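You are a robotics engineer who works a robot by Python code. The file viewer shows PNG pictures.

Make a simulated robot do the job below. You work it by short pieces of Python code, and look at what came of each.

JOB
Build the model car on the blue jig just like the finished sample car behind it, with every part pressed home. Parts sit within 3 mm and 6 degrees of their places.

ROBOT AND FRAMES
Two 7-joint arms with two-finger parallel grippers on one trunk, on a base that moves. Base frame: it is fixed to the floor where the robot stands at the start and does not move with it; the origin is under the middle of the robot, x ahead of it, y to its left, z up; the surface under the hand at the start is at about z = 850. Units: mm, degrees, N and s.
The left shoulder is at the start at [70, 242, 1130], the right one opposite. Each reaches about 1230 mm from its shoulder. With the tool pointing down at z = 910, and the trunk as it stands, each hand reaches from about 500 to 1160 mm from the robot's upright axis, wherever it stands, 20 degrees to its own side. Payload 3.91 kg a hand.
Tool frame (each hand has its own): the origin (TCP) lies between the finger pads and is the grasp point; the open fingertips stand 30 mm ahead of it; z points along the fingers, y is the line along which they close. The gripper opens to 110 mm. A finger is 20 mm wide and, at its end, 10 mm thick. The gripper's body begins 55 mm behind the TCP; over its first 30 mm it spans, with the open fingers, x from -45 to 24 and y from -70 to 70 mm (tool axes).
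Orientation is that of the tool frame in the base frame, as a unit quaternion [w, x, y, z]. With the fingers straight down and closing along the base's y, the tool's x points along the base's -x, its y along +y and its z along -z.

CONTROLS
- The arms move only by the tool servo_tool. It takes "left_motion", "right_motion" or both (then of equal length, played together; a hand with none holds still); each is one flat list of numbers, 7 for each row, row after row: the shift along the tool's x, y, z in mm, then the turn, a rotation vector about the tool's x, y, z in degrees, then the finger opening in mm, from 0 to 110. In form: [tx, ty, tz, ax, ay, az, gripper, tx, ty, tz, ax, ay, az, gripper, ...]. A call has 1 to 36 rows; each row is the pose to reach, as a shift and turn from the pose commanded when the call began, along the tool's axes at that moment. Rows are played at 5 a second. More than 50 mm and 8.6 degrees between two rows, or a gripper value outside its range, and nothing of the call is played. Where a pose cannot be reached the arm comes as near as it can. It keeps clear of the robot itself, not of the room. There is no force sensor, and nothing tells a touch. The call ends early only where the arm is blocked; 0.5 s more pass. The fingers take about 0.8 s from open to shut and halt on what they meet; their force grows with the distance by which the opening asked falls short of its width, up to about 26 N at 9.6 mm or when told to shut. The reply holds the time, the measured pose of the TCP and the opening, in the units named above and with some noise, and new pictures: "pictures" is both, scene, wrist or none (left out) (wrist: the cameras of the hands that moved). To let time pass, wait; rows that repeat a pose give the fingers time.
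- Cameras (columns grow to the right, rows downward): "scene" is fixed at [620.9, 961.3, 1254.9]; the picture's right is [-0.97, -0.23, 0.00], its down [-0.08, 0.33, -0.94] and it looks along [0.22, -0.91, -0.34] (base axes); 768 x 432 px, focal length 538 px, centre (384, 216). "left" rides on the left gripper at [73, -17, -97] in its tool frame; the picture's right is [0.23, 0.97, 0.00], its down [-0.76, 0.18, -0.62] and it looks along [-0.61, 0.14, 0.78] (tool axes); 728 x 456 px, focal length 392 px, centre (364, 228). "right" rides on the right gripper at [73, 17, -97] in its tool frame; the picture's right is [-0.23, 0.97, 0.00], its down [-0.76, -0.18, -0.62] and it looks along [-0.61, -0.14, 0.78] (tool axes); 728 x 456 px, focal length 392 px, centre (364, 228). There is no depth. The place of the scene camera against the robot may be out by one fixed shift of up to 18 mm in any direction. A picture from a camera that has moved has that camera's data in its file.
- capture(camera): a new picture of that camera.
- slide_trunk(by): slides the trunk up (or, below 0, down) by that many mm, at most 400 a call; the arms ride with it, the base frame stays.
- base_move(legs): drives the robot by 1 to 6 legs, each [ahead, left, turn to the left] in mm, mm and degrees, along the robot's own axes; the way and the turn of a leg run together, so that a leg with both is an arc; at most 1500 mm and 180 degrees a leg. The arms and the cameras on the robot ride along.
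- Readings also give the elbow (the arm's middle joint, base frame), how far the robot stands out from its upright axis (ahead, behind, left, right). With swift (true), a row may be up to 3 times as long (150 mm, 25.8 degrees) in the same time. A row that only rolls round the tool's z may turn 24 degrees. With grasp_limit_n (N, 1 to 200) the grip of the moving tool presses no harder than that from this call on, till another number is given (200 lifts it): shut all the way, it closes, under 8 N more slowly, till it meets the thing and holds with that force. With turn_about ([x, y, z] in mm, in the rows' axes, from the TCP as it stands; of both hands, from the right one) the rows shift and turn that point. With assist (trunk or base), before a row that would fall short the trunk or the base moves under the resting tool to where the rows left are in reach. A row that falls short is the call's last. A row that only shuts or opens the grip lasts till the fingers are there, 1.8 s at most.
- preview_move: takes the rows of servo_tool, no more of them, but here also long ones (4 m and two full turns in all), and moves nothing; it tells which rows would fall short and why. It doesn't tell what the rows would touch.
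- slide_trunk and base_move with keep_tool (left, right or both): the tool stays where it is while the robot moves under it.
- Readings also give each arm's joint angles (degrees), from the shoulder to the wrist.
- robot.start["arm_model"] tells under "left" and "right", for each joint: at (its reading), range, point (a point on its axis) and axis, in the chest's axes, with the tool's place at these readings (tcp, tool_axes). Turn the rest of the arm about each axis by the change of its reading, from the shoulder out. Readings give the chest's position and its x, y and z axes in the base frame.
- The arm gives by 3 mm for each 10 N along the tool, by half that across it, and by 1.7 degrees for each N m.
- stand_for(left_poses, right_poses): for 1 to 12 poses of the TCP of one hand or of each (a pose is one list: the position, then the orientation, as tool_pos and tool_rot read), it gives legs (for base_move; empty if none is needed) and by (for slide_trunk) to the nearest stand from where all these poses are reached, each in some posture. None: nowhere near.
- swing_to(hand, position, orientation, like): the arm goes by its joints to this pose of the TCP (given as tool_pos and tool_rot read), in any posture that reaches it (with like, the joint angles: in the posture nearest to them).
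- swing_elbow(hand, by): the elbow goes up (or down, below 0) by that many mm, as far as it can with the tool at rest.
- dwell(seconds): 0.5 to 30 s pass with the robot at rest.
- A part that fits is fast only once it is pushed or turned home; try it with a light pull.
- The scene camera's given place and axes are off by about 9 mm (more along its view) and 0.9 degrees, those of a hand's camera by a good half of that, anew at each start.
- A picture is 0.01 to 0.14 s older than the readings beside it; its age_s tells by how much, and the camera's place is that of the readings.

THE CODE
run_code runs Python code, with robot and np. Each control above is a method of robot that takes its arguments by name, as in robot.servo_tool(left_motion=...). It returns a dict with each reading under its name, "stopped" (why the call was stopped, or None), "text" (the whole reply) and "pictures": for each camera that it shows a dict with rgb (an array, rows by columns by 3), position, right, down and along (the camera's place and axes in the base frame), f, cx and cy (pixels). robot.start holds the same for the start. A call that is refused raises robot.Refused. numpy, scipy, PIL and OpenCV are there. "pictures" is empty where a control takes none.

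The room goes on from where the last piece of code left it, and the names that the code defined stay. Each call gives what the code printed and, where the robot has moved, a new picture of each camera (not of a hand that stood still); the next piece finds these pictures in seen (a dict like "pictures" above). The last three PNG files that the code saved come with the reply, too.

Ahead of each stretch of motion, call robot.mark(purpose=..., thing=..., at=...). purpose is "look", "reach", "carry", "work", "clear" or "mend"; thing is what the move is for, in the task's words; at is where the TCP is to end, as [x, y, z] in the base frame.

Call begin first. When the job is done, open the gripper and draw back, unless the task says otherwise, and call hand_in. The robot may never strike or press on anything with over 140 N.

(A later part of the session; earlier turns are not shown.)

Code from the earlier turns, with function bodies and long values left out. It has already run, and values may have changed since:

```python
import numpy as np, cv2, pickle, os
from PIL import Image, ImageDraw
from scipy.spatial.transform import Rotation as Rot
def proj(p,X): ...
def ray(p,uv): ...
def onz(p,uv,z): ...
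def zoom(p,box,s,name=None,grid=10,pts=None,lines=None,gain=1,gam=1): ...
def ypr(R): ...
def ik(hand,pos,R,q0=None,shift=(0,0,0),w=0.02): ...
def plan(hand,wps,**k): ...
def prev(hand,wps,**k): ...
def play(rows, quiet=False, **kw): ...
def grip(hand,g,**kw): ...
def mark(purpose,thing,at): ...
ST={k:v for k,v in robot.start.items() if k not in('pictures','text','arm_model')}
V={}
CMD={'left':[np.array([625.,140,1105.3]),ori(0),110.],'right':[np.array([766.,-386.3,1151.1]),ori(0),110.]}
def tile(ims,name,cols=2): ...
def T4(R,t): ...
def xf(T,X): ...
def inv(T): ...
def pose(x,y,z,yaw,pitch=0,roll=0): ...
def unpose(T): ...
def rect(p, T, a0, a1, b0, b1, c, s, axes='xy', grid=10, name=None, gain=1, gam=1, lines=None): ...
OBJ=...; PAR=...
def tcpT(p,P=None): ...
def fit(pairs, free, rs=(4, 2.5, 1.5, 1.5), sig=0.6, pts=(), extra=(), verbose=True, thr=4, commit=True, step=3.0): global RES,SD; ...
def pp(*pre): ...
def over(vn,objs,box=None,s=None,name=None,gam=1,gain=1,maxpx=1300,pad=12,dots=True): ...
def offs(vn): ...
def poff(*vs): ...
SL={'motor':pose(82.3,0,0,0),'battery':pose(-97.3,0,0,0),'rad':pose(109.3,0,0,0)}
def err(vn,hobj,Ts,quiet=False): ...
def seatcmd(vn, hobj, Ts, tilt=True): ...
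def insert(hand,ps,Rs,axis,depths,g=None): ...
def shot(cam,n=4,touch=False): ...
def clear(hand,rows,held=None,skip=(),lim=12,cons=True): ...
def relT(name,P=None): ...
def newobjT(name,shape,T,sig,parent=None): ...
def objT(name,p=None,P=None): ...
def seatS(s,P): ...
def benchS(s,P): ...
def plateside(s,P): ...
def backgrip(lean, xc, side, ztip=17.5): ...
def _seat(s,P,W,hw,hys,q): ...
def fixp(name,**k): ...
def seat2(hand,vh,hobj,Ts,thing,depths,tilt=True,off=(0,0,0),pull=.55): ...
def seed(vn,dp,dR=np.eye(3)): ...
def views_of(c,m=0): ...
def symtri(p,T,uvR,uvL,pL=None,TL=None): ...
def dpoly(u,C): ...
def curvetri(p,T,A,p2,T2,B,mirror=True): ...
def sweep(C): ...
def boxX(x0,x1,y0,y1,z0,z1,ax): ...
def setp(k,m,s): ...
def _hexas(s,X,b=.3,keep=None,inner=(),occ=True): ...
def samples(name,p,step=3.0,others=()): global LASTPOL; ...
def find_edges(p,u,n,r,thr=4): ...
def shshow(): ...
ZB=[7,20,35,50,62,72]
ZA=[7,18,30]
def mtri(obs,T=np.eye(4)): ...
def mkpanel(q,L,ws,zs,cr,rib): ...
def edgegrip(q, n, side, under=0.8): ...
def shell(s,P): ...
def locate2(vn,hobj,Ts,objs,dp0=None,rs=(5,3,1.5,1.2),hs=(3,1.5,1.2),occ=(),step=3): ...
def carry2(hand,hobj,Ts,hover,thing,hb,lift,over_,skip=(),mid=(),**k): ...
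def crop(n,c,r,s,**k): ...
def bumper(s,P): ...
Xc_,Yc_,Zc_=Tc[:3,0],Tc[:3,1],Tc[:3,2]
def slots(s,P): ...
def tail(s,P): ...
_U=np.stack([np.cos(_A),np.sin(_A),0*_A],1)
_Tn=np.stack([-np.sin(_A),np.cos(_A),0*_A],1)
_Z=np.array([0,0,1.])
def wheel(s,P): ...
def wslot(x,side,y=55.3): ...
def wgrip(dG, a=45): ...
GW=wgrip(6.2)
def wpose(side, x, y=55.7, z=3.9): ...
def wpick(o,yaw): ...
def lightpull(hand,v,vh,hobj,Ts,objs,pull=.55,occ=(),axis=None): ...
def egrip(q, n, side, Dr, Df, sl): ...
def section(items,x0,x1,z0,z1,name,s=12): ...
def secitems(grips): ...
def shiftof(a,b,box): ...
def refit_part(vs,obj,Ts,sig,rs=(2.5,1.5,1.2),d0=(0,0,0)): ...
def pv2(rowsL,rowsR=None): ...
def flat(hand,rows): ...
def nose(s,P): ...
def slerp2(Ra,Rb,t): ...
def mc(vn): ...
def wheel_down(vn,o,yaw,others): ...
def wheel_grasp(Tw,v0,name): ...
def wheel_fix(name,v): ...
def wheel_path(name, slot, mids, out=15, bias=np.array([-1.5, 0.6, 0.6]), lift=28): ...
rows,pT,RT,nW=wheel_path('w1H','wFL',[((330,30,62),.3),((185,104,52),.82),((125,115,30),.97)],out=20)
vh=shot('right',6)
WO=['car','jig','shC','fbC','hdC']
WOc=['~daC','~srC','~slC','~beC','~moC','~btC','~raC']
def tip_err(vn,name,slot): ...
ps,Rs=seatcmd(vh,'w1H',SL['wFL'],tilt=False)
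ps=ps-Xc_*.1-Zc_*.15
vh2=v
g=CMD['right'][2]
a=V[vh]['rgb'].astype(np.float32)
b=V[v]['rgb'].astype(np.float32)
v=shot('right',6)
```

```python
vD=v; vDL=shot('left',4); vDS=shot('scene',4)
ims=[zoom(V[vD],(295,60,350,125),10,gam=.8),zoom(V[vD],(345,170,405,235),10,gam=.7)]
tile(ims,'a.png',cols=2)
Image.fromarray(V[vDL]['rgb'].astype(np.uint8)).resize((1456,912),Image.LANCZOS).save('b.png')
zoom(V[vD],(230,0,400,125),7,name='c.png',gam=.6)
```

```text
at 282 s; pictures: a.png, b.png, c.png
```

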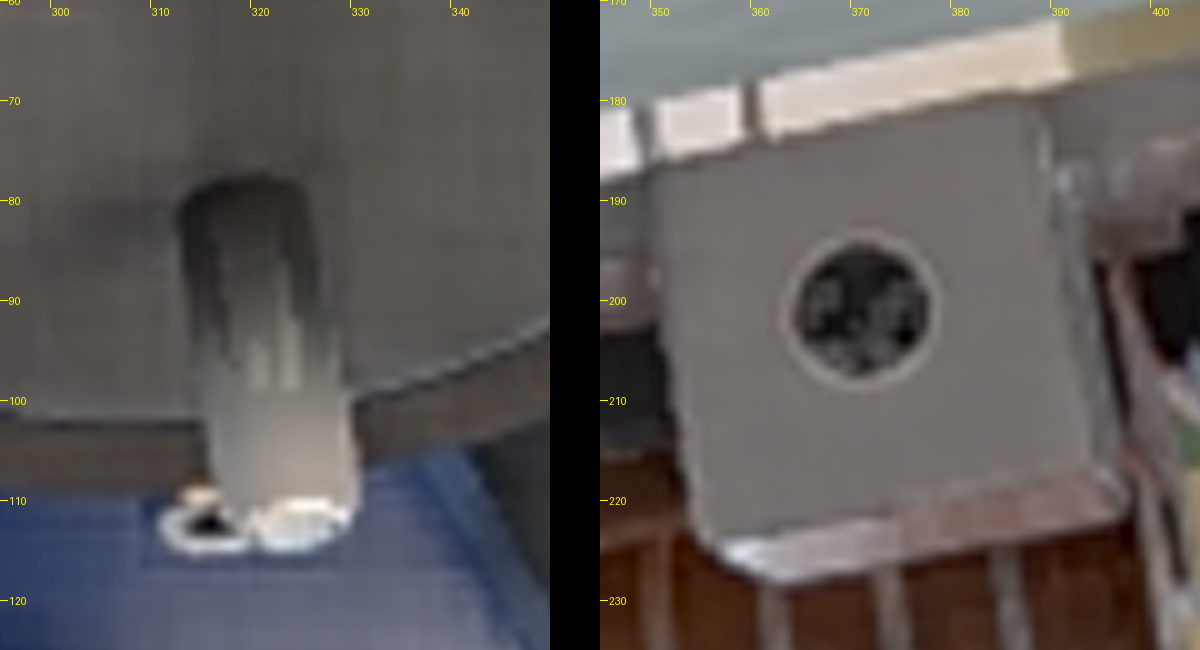

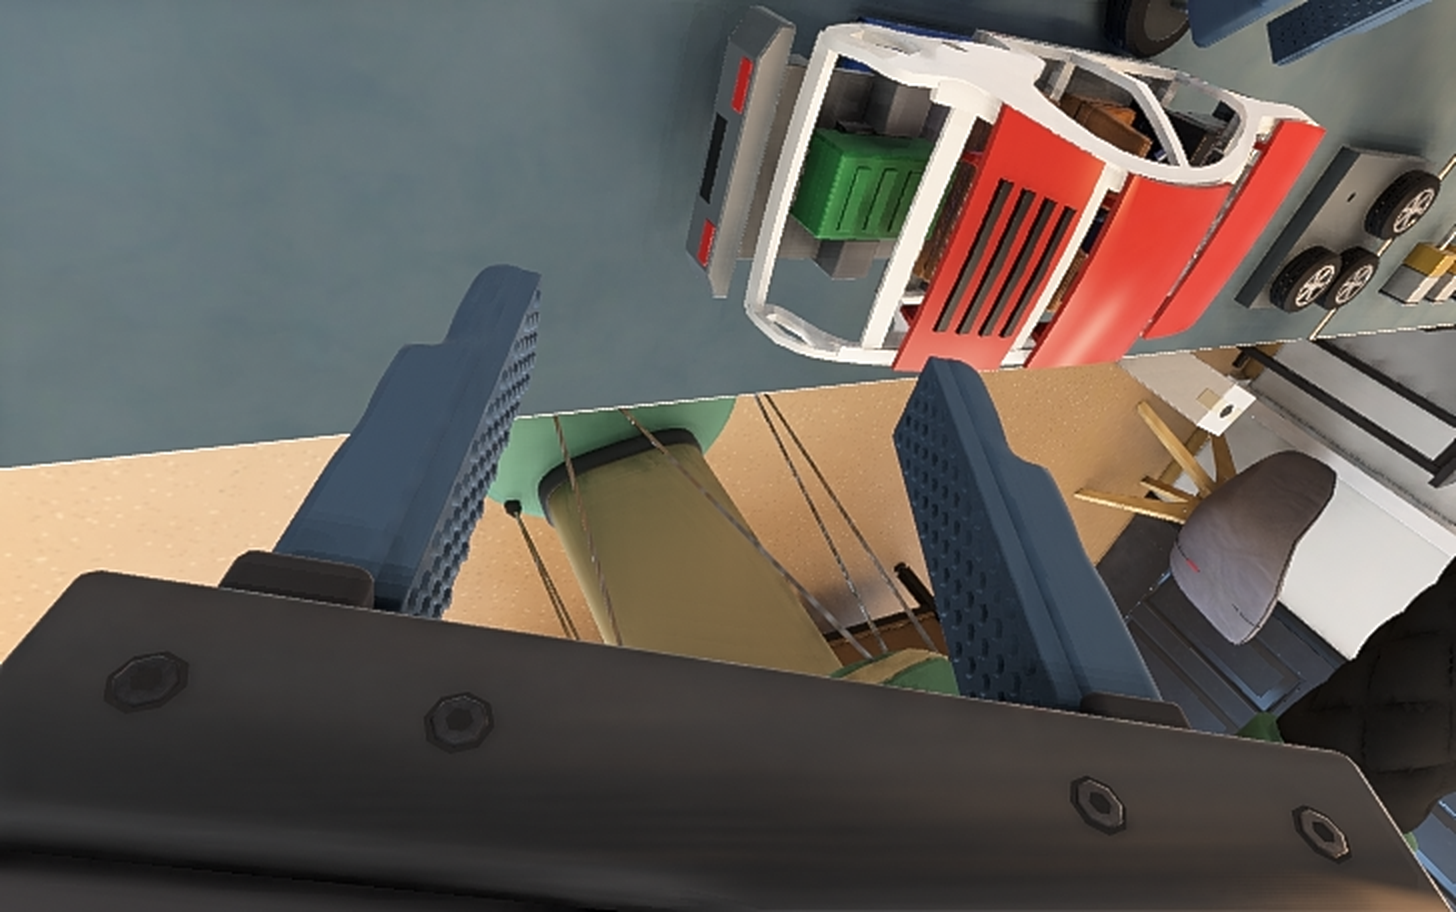

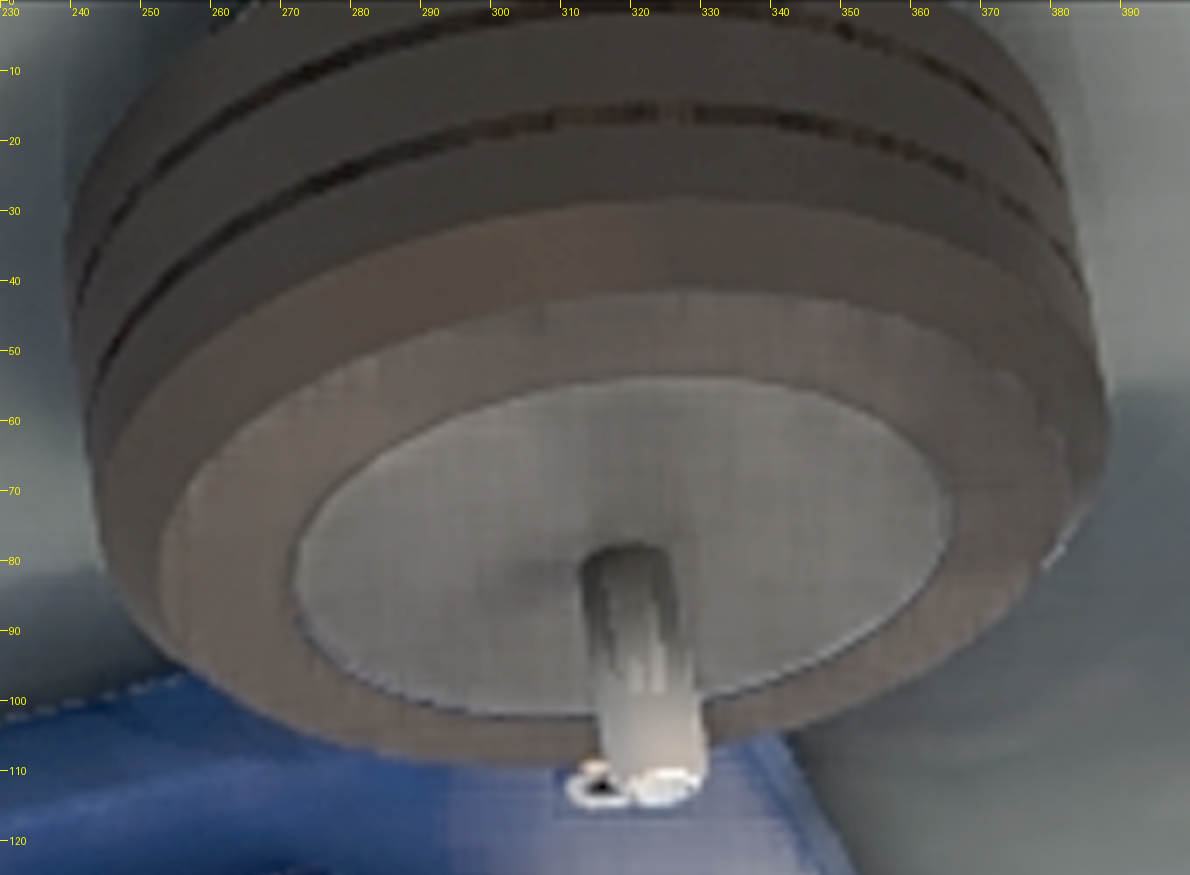

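```python
Tci=inv(objT('car'))
fit({vD:WO+WOc},['v_'+vD+'.'],rs=(2,1.5,1.2),step=2); poff(vD)
c=onz(V[vD],(319.3,80.5),PAR['tz']+18); print('axle root',np.round(c,1),np.round(xf(Tci,c),1))
def wheelB(s,P):
    wheel(s,P)
    q=lambda k:P['wh.'+k]; c=np.array(s.cam)
    if c[2]<-25:
        for r,z in ((q('rb'),-q('W')),(q('rs'),-q('W'))):
            X=_U*r+_Z*z; s.S+=np.stack([X-.4*_Tn,X+.4*_Tn],1).tolist(); s.lab+=['o']*48
setp('wh.rb',15.8,1)
newobjT('wX',wheelB,T4(np.diag([1,-1,-1.]),[c[0],c[1],PAR['tz']]),(3,3,.3,.01,.3,.3)); OBJ['wX']['fat']=0
fit({vD:['wX'],vDL:[]} if False else {vD:['wX']},['wX.','wh.rb'],rs=(4,2.5,1.5,1.2),step=2); pp('wX.','wh.')
Tx=objT('wX'); print('in car',np.round(xf(Tci,Tx[:3,3]),1))
for L in (9,10,11,12,13): print(L,np.round(proj(V[vD],xf(Tx,np.array([0,0,-18.-L]))),1))
print('px per mm at axle',392/((xf(Tx,np.array([0,0,-26.]))-V[vD]['position'])@V[vD]['along']))
# front hole
r=ray(V[vD],(371.2,201.0)); o=xf(Tci,V[vD]['position']); d=Tci[:3,:3]@np.array(r[1] if isinstance(r,tuple) else r); print('hole',np.round(o+d*(37.96-o[1])/d[1],2),'px/mm',392/(o[1]-38))
over(vD,['wX','car'],name='a.png',box=(230,0,450,240),gam=.7)
```

```text
R53/car 144/226 0.59 | R53/jig 207/238 0.46 | R53/shC 337/429 0.24 | R53/hdC 19/23 0.36
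R53 true-cmd [ 0.93  0.7  -2.36] [0.21 0.61 0.01]
axle root [ 755.7 -113.3  867.5] [ 83.7  80.  -33.8]
R53/wX 121/132 0.22
wX. x=753.26(0.30) y=-112.17(0.17) z=848.30(0.17) a=-0.00(0.01) b=-0.11(0.14) c=-0.00(0.14)
wh. R=25.48(0.00) rs=23.12(0.00) ch=2.40(0.00) W=17.98(0.00) ro=17.16(0.00) ri=15.12(0.00) zr=0.06(0.00) sw=1.77(0.00) ar=2.50(0.00) al=12.00(0.00) rb=16.54(0.06)
in car [ 83.2  77.3 -53. ]
9 [323.4 105.2]
10 [323.9 107.9]
11 [324.3 110.6]
12 [324.7 113.3]
13 [325.2 116.1]
px per mm at axle 2.8546621981015106
hole [89.52 37.96  3.74] px/mm 2.32589305949163
at 282 s; pictures: a.png
```

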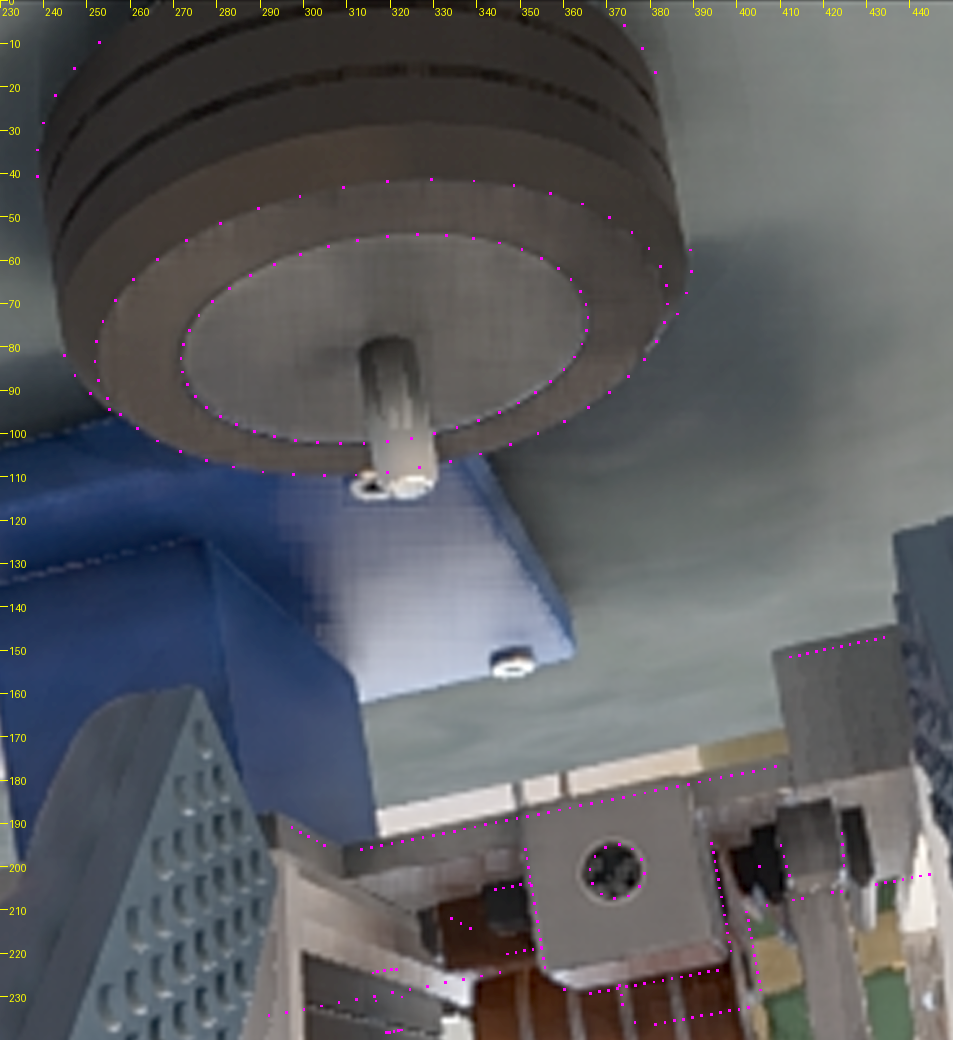

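```python
Tc=objT('car')
try:
    rect(V[vD],Tc,40,145,-25,55,53.5,11,axes='xz',grid=5,name='a.png',gam=.8)
except Exception as e: print(e)
Ts_=objT('sam')
rect(V['R2'],Ts_,-155,-45,-30,60,-55,11,axes='xz',grid=5,name='b.png')
print([(n,d) for n,d in views_of(xf(objT('shT'),np.array([-94,-55,25.]))) if n[0]!='S'])
print([(n,d) for n,d in views_of(xf(objT('shT'),np.array([-94,55,25.]))) if n[0]!='S'])
print([(n,d) for n,d in views_of(xf(Tc,np.array([-110,55,25.]))) if n[0]!='S'])
print([(n,d) for n,d in views_of(xf(Tc,np.array([-110,-55,25.]))) if n[0]!='S'])
print([(n,d) for n,d in views_of(xf(Ts_,np.array([-110,-55,25.]))) if n[0]!='S'],[(n,d) for n,d in views_of(xf(Ts_,np.array([90,-55,25.]))) if n[0]!='S'])
```

```text
[('R0', 356), ('R12', 178), ('R16', 304)]
[('R0', 356), ('R13', 295), ('R14', 289), ('R15', 289), ('R32', 305), ('R35', 436), ('R36', 417), ('R37', 392), ('R46', 216), ('L83', 179)]
[('L0', 348), ('L11', 205), ('L12', 195), ('L13', 197), ('L14', 195), ('L15', 197), ('L16', 198), ('L17', 199), ('L18', 198), ('R7', 167), ('R8', 157), ('R9', 157), ('R24', 206), ('L36', 194), ('L37', 183), ('L38', 184), ('L39', 183), ('L40', 183), ('L41', 184), ('L42', 183), ('L43', 184), ('L44', 185), ('L55', 108), ('L67', 335), ('L68', 306), ('L69', 306), ('L91', 248), ('L92', 249)]
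[('L0', 287), ('L2', 164), ('R24', 299), ('R25', 252), ('R26', 252), ('L36', 127), ('L37', 116), ('L38', 117), ('L39', 116), ('L40', 116), ('L41', 117), ('L42', 115), ('L43', 116), ('L44', 117), ('L45', 115), ('L49', 140), ('L50', 126), ('L51', 127), ('L70', 211), ('L75', 201), ('L76', 200), ('L80', 226), ('L81', 213), ('L82', 213), ('L91', 315), ('R50', 294), ('R51', 282), ('R52', 280), ('R53', 290), ('L92', 316)]
[('R2', 200)] [('R1', 226), ('R2', 199)]
at 282 s; pictures: a.png, b.png
```

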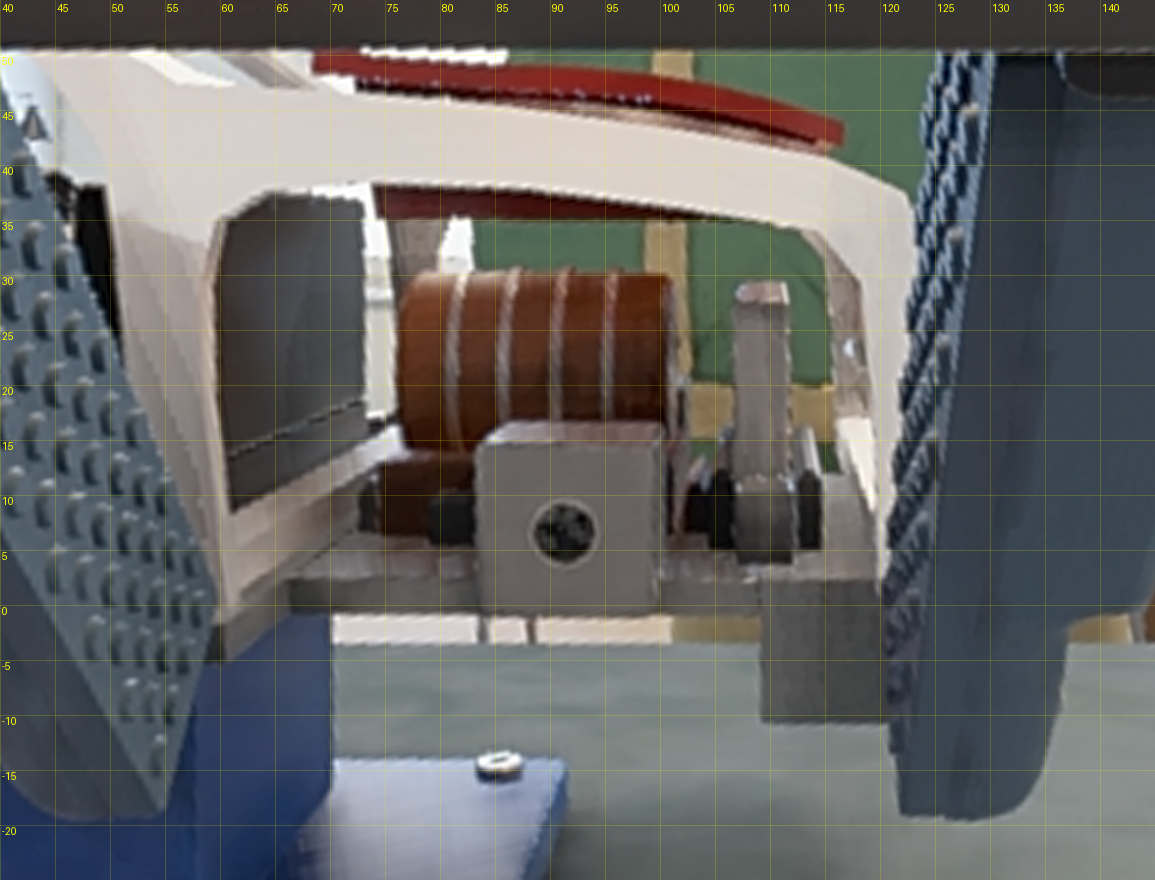

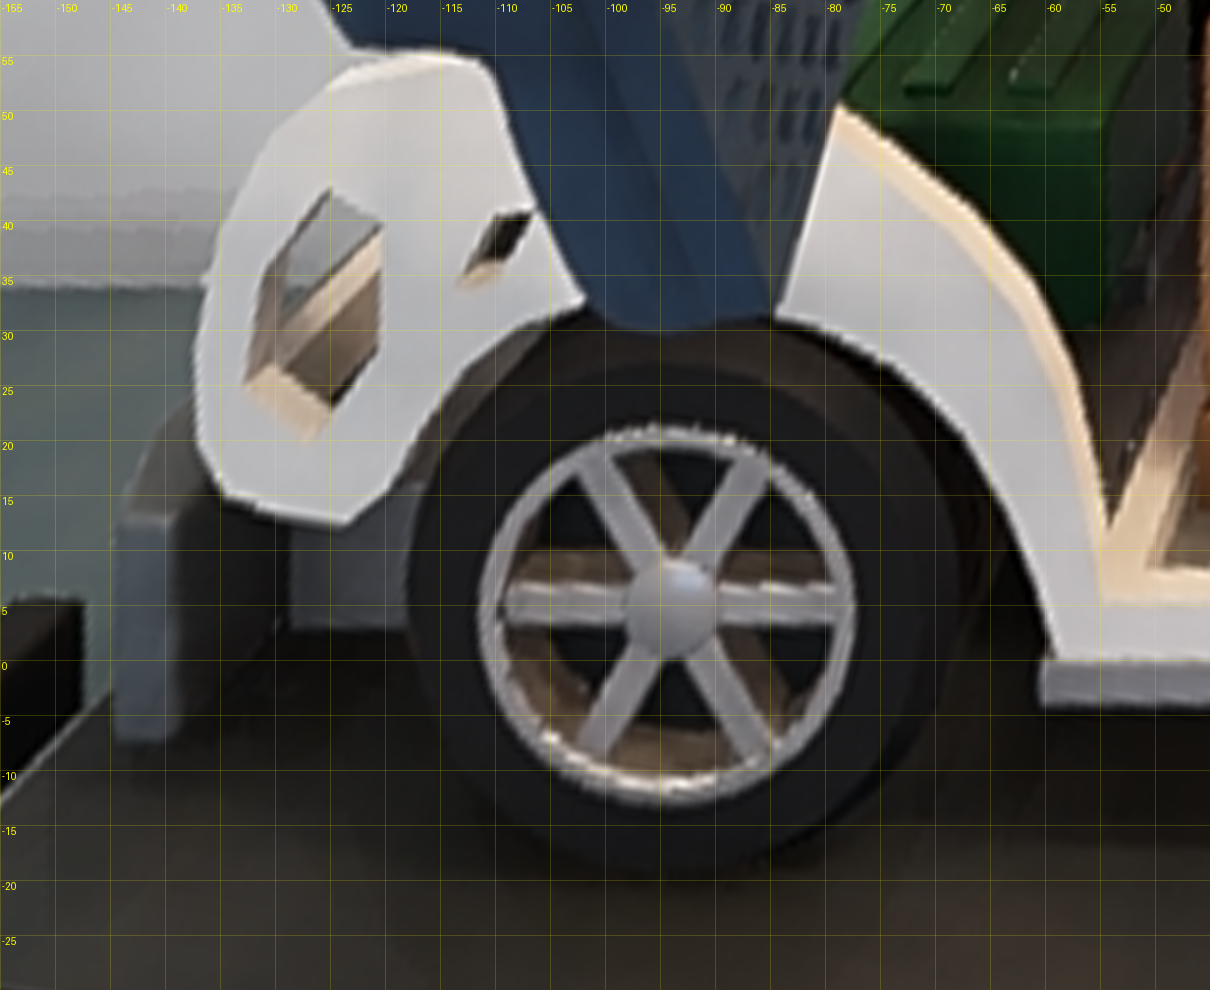

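```python
pp('jg.','jig.'); print(ZB,[round(PAR['sp.y%d'%i],1) for i in range(len(ZB))]); print(ZA,[round(PAR['sp.e%d'%i],1) for i in range(len(ZA))])
Tc=objT('car'); qnow=np.array(ST['right_joint angles'])
def rolled(slot,th):
    # slot frame turned about the axle so that the hand leans th degrees toward the nose
    sg=1 if slot[-1]=='L' else -1
    best=max((SL[slot]@pose(0,0,0,a) for a in (th,-th)),key=lambda T:(T@GW)[0,3]); return best
for s_ in ('wFL','wRL','wFR','wRR'):
    for th in (0,60):
        T=Tc@rolled(s_,th)@GW
        out=[]
        for o in (0,35):
            n=(Tc@SL[s_])[:3,2]; best=None
            for q7 in (-120,-60,0,60,120):
                q0=qnow.copy(); q0[6]=q7; r=ik('right',T[:3,3]+n*o,T[:3,:3],q0)
                if best is None or r[1]<best[1]-.01: best=r
            out.append((np.round(best[0]).astype(int).tolist(),round(float(best[1]),2)))
        print(s_,th,np.round(T[:3,3]),np.round(ypr(T[:3,:3])),out)
print([j['range'] for j in (robot.start['arm_model']['right']['joints'] if 'joints' in robot.start['arm_model']['right'] else [])], robot.start['arm_model']['right'].keys())
```

```text
jg. bx=79.93(0.00) by=44.73(0.00) h=47.46(0.00) t=7.71(0.00) x0=21.67(0.00) x1=49.20(0.00) y=29.53(0.00) sx=70.59(0.00) sy=35.27(0.00) pr=3.20(0.00) ph=4.00(0.00) sh=0.08(0.00) sr=1.57(0.00)
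jig. x=698.07(0.00) y=-13.00(0.00) z=897.03(0.00) a=-104.20(0.00) b=-0.00(0.00) c=0.00(0.00)
[7, 20, 35, 50, 62, 72] [np.float64(55.5), np.float64(55.2), np.float64(55.4), np.float64(51.6), np.float64(46.3), np.float64(41.3)]
[7, 18, 30] [np.float64(55.4), np.float64(55.3), np.float64(55.5)]
wFL 0 [ 752. -119.  920.] [166.  45.   0.] [([108, 29, -126, 86, -32, 89, 54], 0.01), ([106, 27, -124, 81, -33, 93, 52], 0.01)]
wFL 60 [ 749. -131.  912.] [-153.   21.  -68.] [([102, 40, -125, 91, -5, 72, -1], 0.01), ([100, 39, -123, 85, -5, 76, 0], 0.01)]
wRL 0 [797.  59. 919.] [166.  45.   0.] [([103, 12, -121, 71, -28, 90, 58], 0.01), ([100, 11, -119, 64, -30, 95, 56], 0.01)]
wRL 60 [794.  48. 912.] [-153.   21.  -68.] [([98, 24, -120, 81, 0, 67, 3], 0.01), ([96, 23, -117, 75, -3, 71, 4], 0.01)]
wFR 0 [601. -81. 919.] [-14.  45.  -0.] [([86, 38, -97, 138, -141, 105, -69], 0.01), ([86, 36, -97, 142, -140, 108, -65], 0.01)]
wFR 60 [598. -93. 912.] [-55.  21.  68.] [([72, 56, -95, 144, -1, -63, 151], 0.2), ([71, 54, -96, 144, -3, -64, 152], 28.77)]
wRR 0 [646.  97. 919.] [-14.  45.  -0.] [([91, 16, -100, 121, -134, 104, -62], 0.01), ([91, 14, -100, 124, -133, 107, -59], 0.01)]
wRR 60 [643.  85. 912.] [-55.  21.  68.] [([68, 32, -88, 132, 2, -75, 147], 0.02), ([64, 30, -86, 135, 0, -80, 144], 0.02)]
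[] dict_keys(['at', 'range', 'point', 'axis', 'slides', 'tcp', 'tool_axes'])
at 282 s; pictures: none, as the robot has not moved
```

```python
print(robot.start['arm_model']['right']['range'])
p0,R0_,g=CMD['right']; b0=np.array([.8,1.0,-1.8])
cw=np.array([753.9,-112.4,PAR['tz']])
Rg=Rs
pg=cw+[0,0,3.]-Rg@np.array([10,0,30.])-b0
print(np.round(xf(Tci,pg+b0),1))
w=[(pg+[0,0,22]+Yc_*2,Rg,62,25),(pg,Rg,60,12)]
print(prev('right',w,blend=6)); rows=plan('right',w,blend=6); clear('right',[(r[0]+b0,r[1],r[2]) for r in rows],lim=25,cons=False)
for r in rows: print(np.round(xf(Tci,r[0]+b0+Rg@np.array([-10,0,30.])),1),round(r[2]))
```

```text
[[-66.0, 170.0], [-23.0, 147.0], [-147.0, 147.0], [2.0, 144.0], [-164.0, 164.0], [-115.0, 115.0], [-172.0, 172.0]]
[ 83.2  92.3 -20.6]
(4, 'every row is in reach')
clearance (4 rows): {('wrist', 'sample'): (7.6, 2), ('fingers', 'car'): (6.8, 3), ('camera', 'pedestal'): (21.3, 1), ('fingers', 'table'): (4.1, 3), ('camera', 'table'): (22.3, 3)}
[86.8 66.1 -5.6] 59
[ 83.3  65.4 -19.1] 61
[ 83.3  64.4 -29.4] 60
[ 83.3  63.9 -34.6] 60
at 282 s; pictures: scene
```

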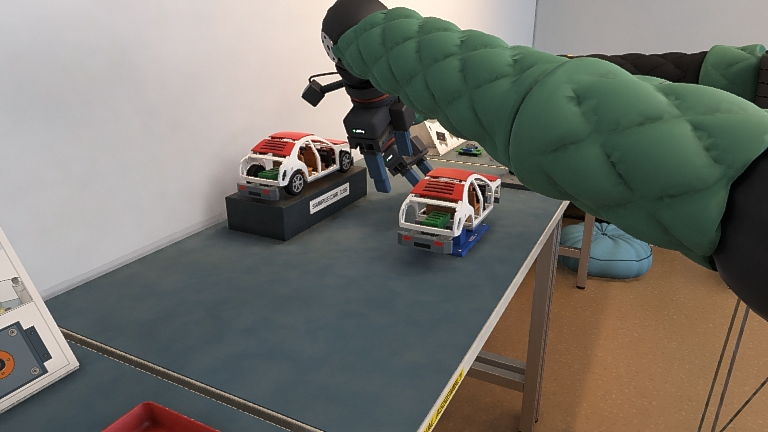

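```python
Rg=Tc[:3,:3]@Rot.from_euler('x',7,degrees=True).as_matrix()@Tc[:3,:3].T@Rs
print(np.round(ypr(Rg),1))
pg=cw+[0,0,3.]-Rg@np.array([10,0,30.])-b0
w=[(pg+[0,0,23]+Yc_*3,Rg,62,25),(pg,Rg,60,12)]
print(prev('right',w,blend=6)); rows=plan('right',w,blend=6); c=clear('right',[(r[0]+b0,r[1],r[2]) for r in rows],lim=25,cons=False)
for r in rows: print(np.round(xf(Tci,r[0]+b0+r[1]@np.array([-10,0,30.])),1),round(r[2]))
if all(x[0]>2.5 for x in c.values()):
    mark('mend','wheel',pg); play({'right':rows})
    v0=shot('right',6); seed(v0,b0)
    fit({v0:['jig','car','shC','~wX']+WOc},['v_'+v0+'.'],rs=(4,2,1.5,1.2),step=2); poff(v0)
    over(v0,['wX','jig','car','shC'],name='a.png',box=(0,40,560,360),gam=.7)
```

```text
[165.8  38.1   0.2]
(4, 'every row is in reach')
clearance (4 rows): {('fingers', 'car'): (5.2, 3), ('fingers', 'table'): (4.1, 3)}
[87.2 65.8 -5.3] 58
[ 83.3  64.5 -19.7] 61
[ 83.3  63.  -30.8] 60
[ 83.3  62.3 -36.4] 60
right at [ 763.5 -114.3  884.6] ypr [165.32  38.2    0.58] w 60.4 | meas-cmd [0.06 1.62 0.53] [-0.3   0.18 -0.26] q [86.1, 34.4, -94.1, 87.1, -58.3, 98.6, 68.1]
R54/jig 148/166 0.32 | R54/car 144/152 0.26 | R54/shC 27/68 0.38
R54 true-cmd [ 0.69  0.06 -0.25] [-0.31  0.28 -0.2 ]
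at 283 s; pictures: scene, right, a.png
```

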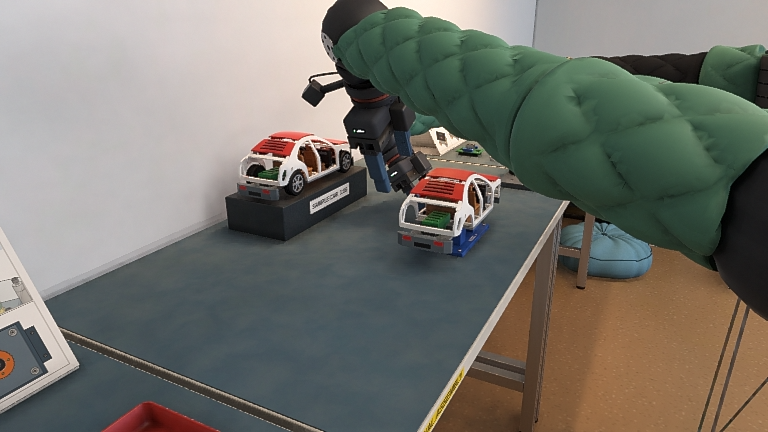

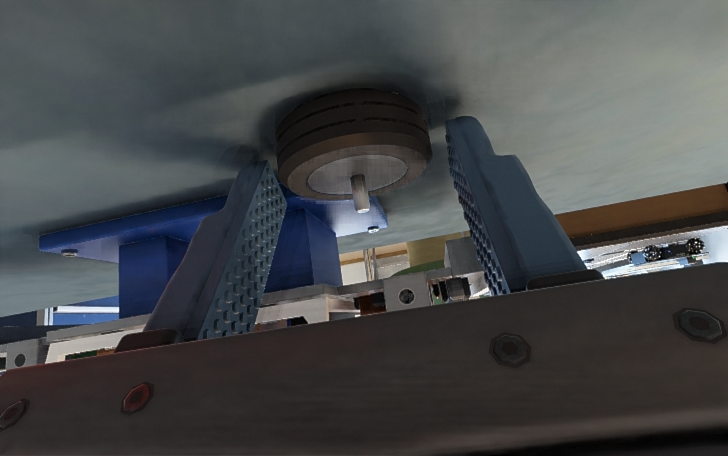

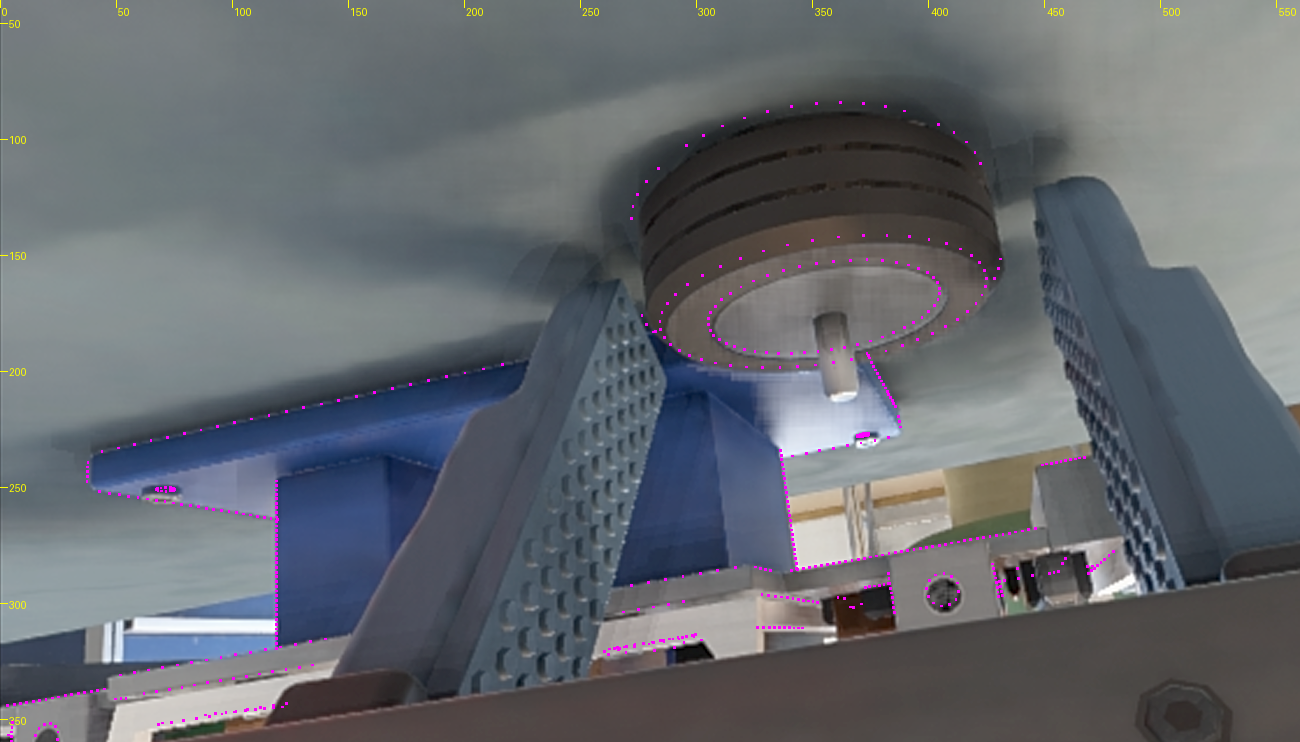

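```python
fit({vD:['jig','car','~shC','~wX']+WOc},['v_'+vD+'.'],rs=(3,2,1.5,1.2),step=2); poff(vD)
def wheelB(s,P):
    wheel(s,P)
    q=lambda k:P['wh.'+k]; c=np.array(s.cam)
    if c[2]<-25:
        cr=(c*_U).sum(1)
        for r,z,lab in ((q('rb'),-q('W'),['o']*48),(q('rs'),-q('W'),['o' if x>60 else 'x' for x in cr]),(q('R'),-q('W')+q('ch'),['o' if x>60 else 'x' for x in cr])):
            X=_U*r+_Z*z; s.S+=np.stack([X-.4*_Tn,X+.4*_Tn],1).tolist(); s.lab+=lab
OBJ['wX']['shape']=wheelB
fixp('wX',z=(849.6,.2),x=(752,4),y=(-112,4))
fit({v0:['wX']},['wX.'],rs=(5,3,2,1.5),step=2); pp('wX.')
whk={k:PAR[k] for k in PAR if k.startswith('wh.')}
fit({v0:['wX','jig','car','~shC']+WOc,vD:['wX','jig','car','~shC']+WOc},['wX.','v_'+v0+'.','v_'+vD+'.','wh.R','wh.W','wh.rs','wh.ch','wh.rb'],rs=(3,2,1.5,1.2),step=2); pp('wX.','wh.'); poff(v0,vD)
over(v0,['wX'],name='a.png',gam=.6); over(vD,['wX'],name='b.png',gam=.6)
print('wheel centre in tool',np.round(xf(inv(tcpT(V[v0]))@objT('wX'),np.array([0,0,-9.])),1))
```

```text
R53/jig 206/221 0.38 | R53/car 202/224 0.32
R53 true-cmd [ 0.32  0.1  -1.02] [ 0.14  0.25 -0.25]
R54/wX 123/130 0.25
wX. x=752.35(0.22) y=-112.46(0.11) z=849.09(0.09) a=0.00(0.01) b=-0.02(0.12) c=-0.04(0.12)
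R54/wX 122/130 0.11 | R54/jig 152/164 0.32 | R54/car 142/152 0.29 | R53/wX 112/117 0.15 | R53/jig 204/216 0.23 | R53/car 201/225 0.32
wX. x=752.81(0.30) y=-112.53(0.15) z=849.51(0.18) a=0.00(0.01) b=0.04(0.13) c=0.09(0.10)
wh. R=25.34(0.09) rs=22.85(0.10) ch=2.47(0.06) W=17.81(0.09) ro=17.16(0.00) ri=15.12(0.00) zr=0.06(0.00) sw=1.77(0.00) ar=2.50(0.00) al=12.00(0.00) rb=16.42(0.06)
R54 true-cmd [ 0.57  0.18 -0.22] [-0.3   0.26 -0.2 ]
R53 true-cmd [ 0.32  0.1  -1.11] [ 0.22  0.31 -0.23]
wheel centre in tool [ 6.6 -0.6 27.1]
at 283 s; pictures: a.png, b.png
```

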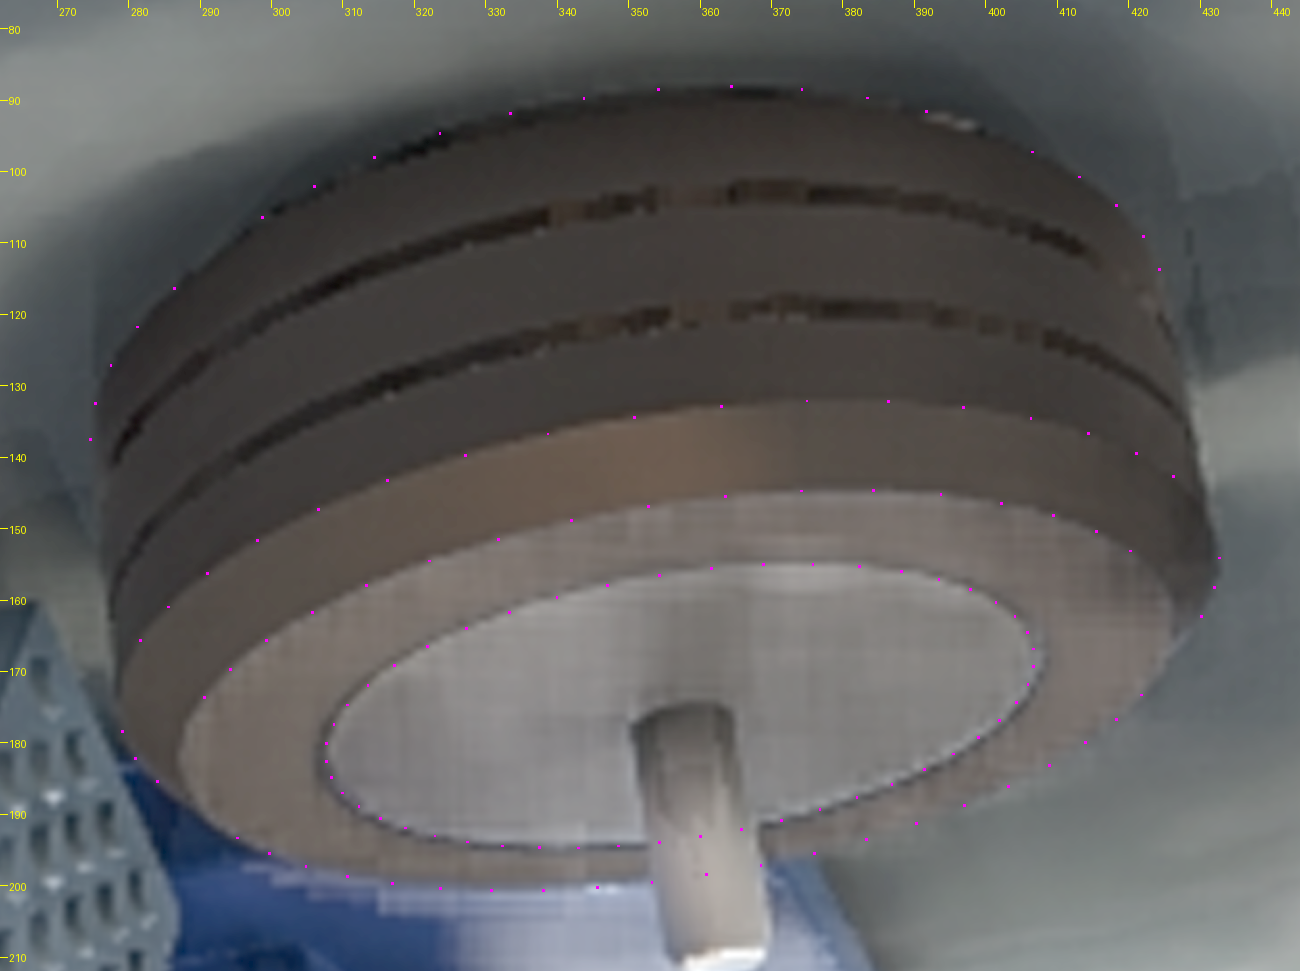

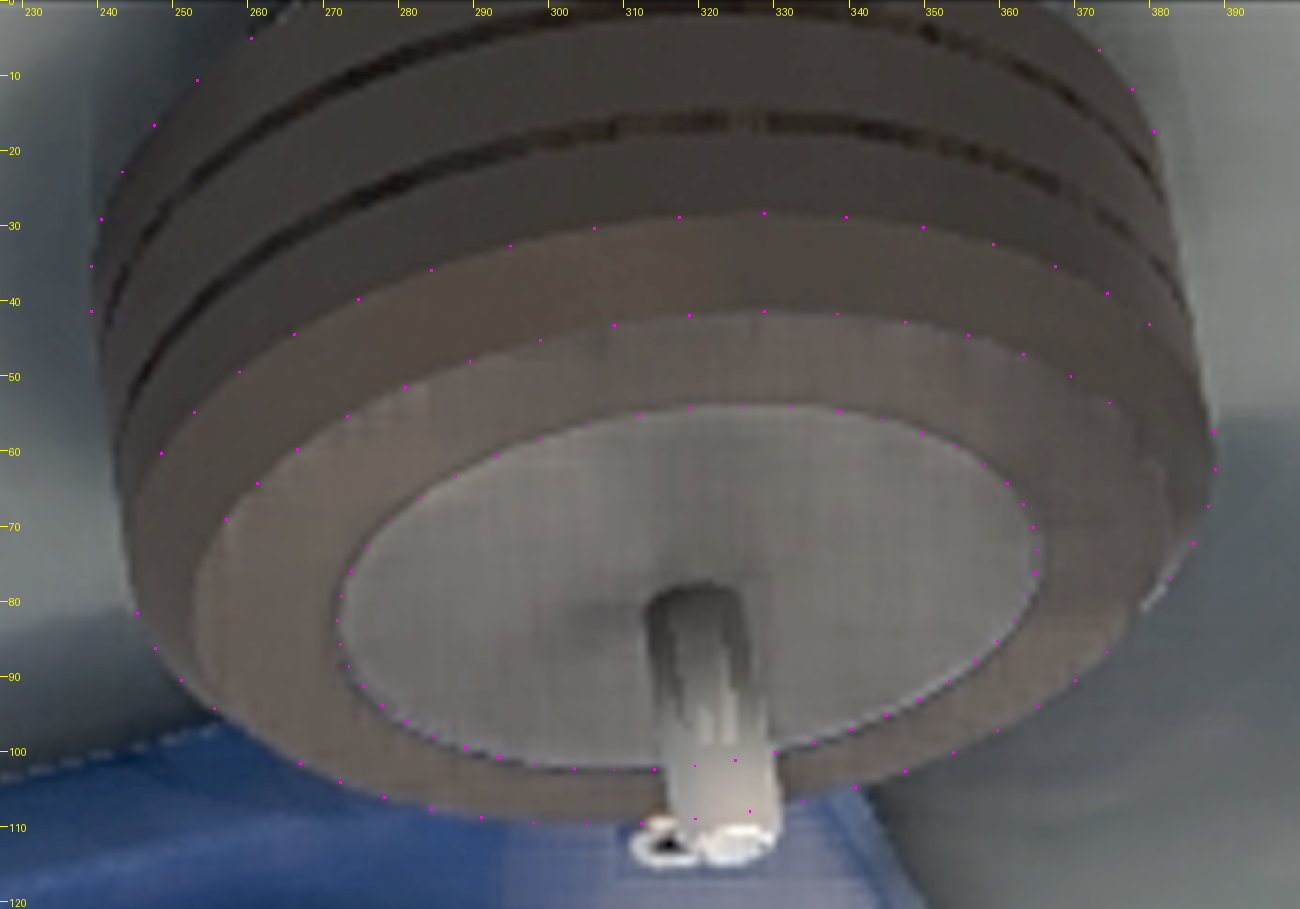

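```python
PAR['wh.ro']=17.08; PAR['wh.ri']=15.05
grip('right',0,grasp_limit_n=200); v=shot('right',6)
Th=inv(tcpT(V[v0]))@objT('wX'); 
newobjT('wXH',wheelB,Th,(.5,.8,.5,.3,.3,.3),'tool'); OBJ['wXH']['fat']=0
fit({v:['wXH']},['wXH.'],rs=(3,1.5,1.2),step=2); pp('wXH.')
# upright on the table, facing +Y of the car
Yh=Yc_*[1,1,0]; Yh/=np.linalg.norm(Yh); Xh=np.cross(Yh,[0,0,1.]); Rflip=Rot.from_rotvec(Xh*np.pi/2).as_matrix()
Tnow=tcpT(V[v0])@relT('wXH'); Rup=Rflip@Tnow[:3,:3]; print('face normal',np.round(Rup[:,2],3),np.round(Yh,3))
cu=xf(Tc,np.array([250,75,0.])); cu[2]=PAR['tz']+25.35
Tup=T4(Rup,cu); Tt=Tup@inv(relT('wXH')); bU=np.array([0,1.,.3]); pU,RU=Tt[:3,3]-bU,offs(v0)[1].T@Tt[:3,:3]
print(np.round(pU,1),np.round(ypr(RU),1))
p0,R0_,g=CMD['right']
w=[(p0+[0,0,14]+Yc_*6+Xc_*12,R0_,g,20),(p0+[0,0,28]+Yc_*8+Xc_*85,slerp2(R0_,RU,.3),g),(pU+[0,0,22]-Xc_*15,slerp2(R0_,RU,.93),g),(pU+[0,0,4],RU,g,15)]
print(prev('right',w,blend=12)); rows=plan('right',w,blend=12)
c=clear('right',rows,('wXH',(-25.5,25.5,-25.5,25.5,-30,0),49),lim=25,cons=False)
for r in rows: print(np.round(xf(Tci,r[0])),np.round(ypr(r[1])),np.round(xf(Tci@T4(r[1],r[0])@relT('wXH'),np.array([0,0,-9.]))))
```

```text
right at [ 763.6 -114.6  884.3] ypr [165.75  38.62   0.  ] w 49.3 | meas-cmd [0.16 1.32 0.23] [ 0.25  0.48 -0.2 ] q [86.0, 34.5, -93.9, 87.0, -58.0, 98.6, 67.7]
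R55/wXH 111/125 0.15
wXH. x=11.93(0.14) y=-0.19(0.08) z=34.11(0.23) a=0.27(0.25) b=0.27(0.12) c=-0.34(0.21)
face normal [ 0.968 -0.249  0.004] [ 0.97  -0.243  0.   ]
[ 677.2 -266.   886.3] [165.  -51.9  -0.9]
(14, 'every row is in reach')
clearance (14 rows): {('fingers', 'table'): (13.1, 0), ('fingers', 'car'): (7.8, 0), ('held', 'table'): (-0.7, 13), ('held', 'car'): (-8.7, 0), ('housing', 'car'): (16.9, 6)}
[ 91.  91. -10.] [166.  38.   0.] [ 90.  80. -35.]
[108.  95.  -1.] [166.  34.   0.] [108.  85. -27.]
[129.  95.   3.] [166.  26.   0.] [129.  89. -24.]
[151.  96.   7.] [166.  18.   0.] [151.  93. -20.]
[168.  95.  10.] [166.  10.  -0.] [168.  96. -18.]
[180.  87.  10.] [166.   2.  -0.] [180.  93. -17.]
[190.  80.  10.] [166.  -6.  -0.] [189.  89. -17.]
[199.  72.   9.] [166. -14.  -0.] [199.  84. -16.]
[208.  64.   9.] [166. -22.  -0.] [208.  80. -14.]
[218.  56.   8.] [165. -30.  -0.] [218.  75. -12.]
[227.  48.   8.] [165. -38.  -1.] [227.  70. -10.]
[237.  42.   4.] [165. -46.  -1.] [237.  66. -10.]
[246.  41.  -5.] [165. -50.  -1.] [246.  66. -18.]
[251.  41. -11.] [165. -52.  -1.] [251.  66. -23.]
at 284 s; pictures: scene, right
```

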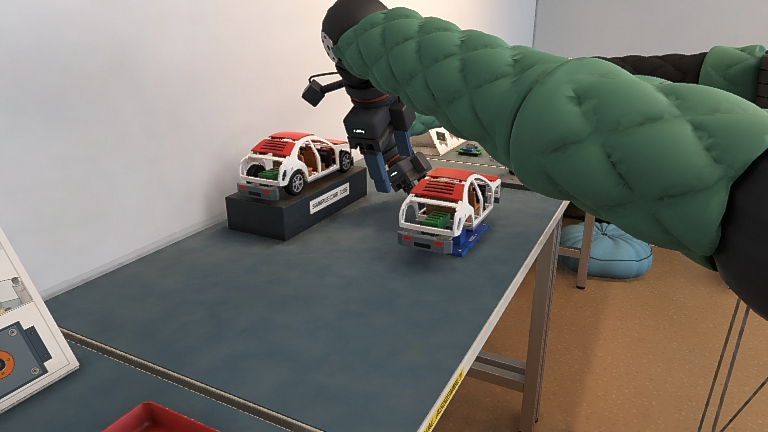

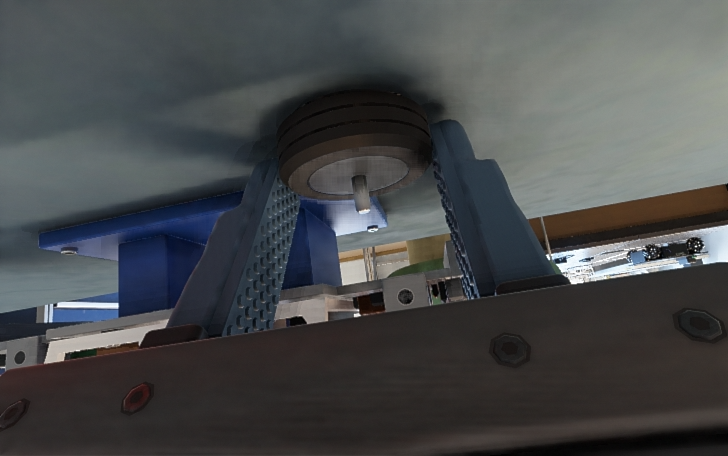

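```python
w[-1]=(pU+[0,0,5],RU,g,15); w.append((pU-[0,0,.5],RU,g,8))
rows=plan('right',w,blend=5)
mark('mend','wheel',pU); play({'right':rows})
v=shot('right',6)
a=V['R55']['rgb'].astype(np.float32); b=V[v]['rgb'].astype(np.float32)
over(v,['wXH'],name='a.png',pad=60,gam=.7)
print('wheel bottom by readings',np.round(xf(V[v]['T0']@relT('wXH'),np.array([0,0,-9.]))[2]-25.35-PAR['tz'],2),np.round((V[v]['T0']@relT('wXH'))[:3,2],3))
```

```text
right at [ 675.6 -265.7  887. ] ypr [164.96 -51.57  -0.76] w 49.6 | meas-cmd [-1.63  0.3   1.19] [ 0.    0.33 -0.11] q [89.4, 60.0, -107.3, 135.0, -155.8, 82.9, 100.9]
wheel bottom by readings 0.29 [ 0.969 -0.247  0.005]
at 287 s; pictures: scene, right, a.png
```

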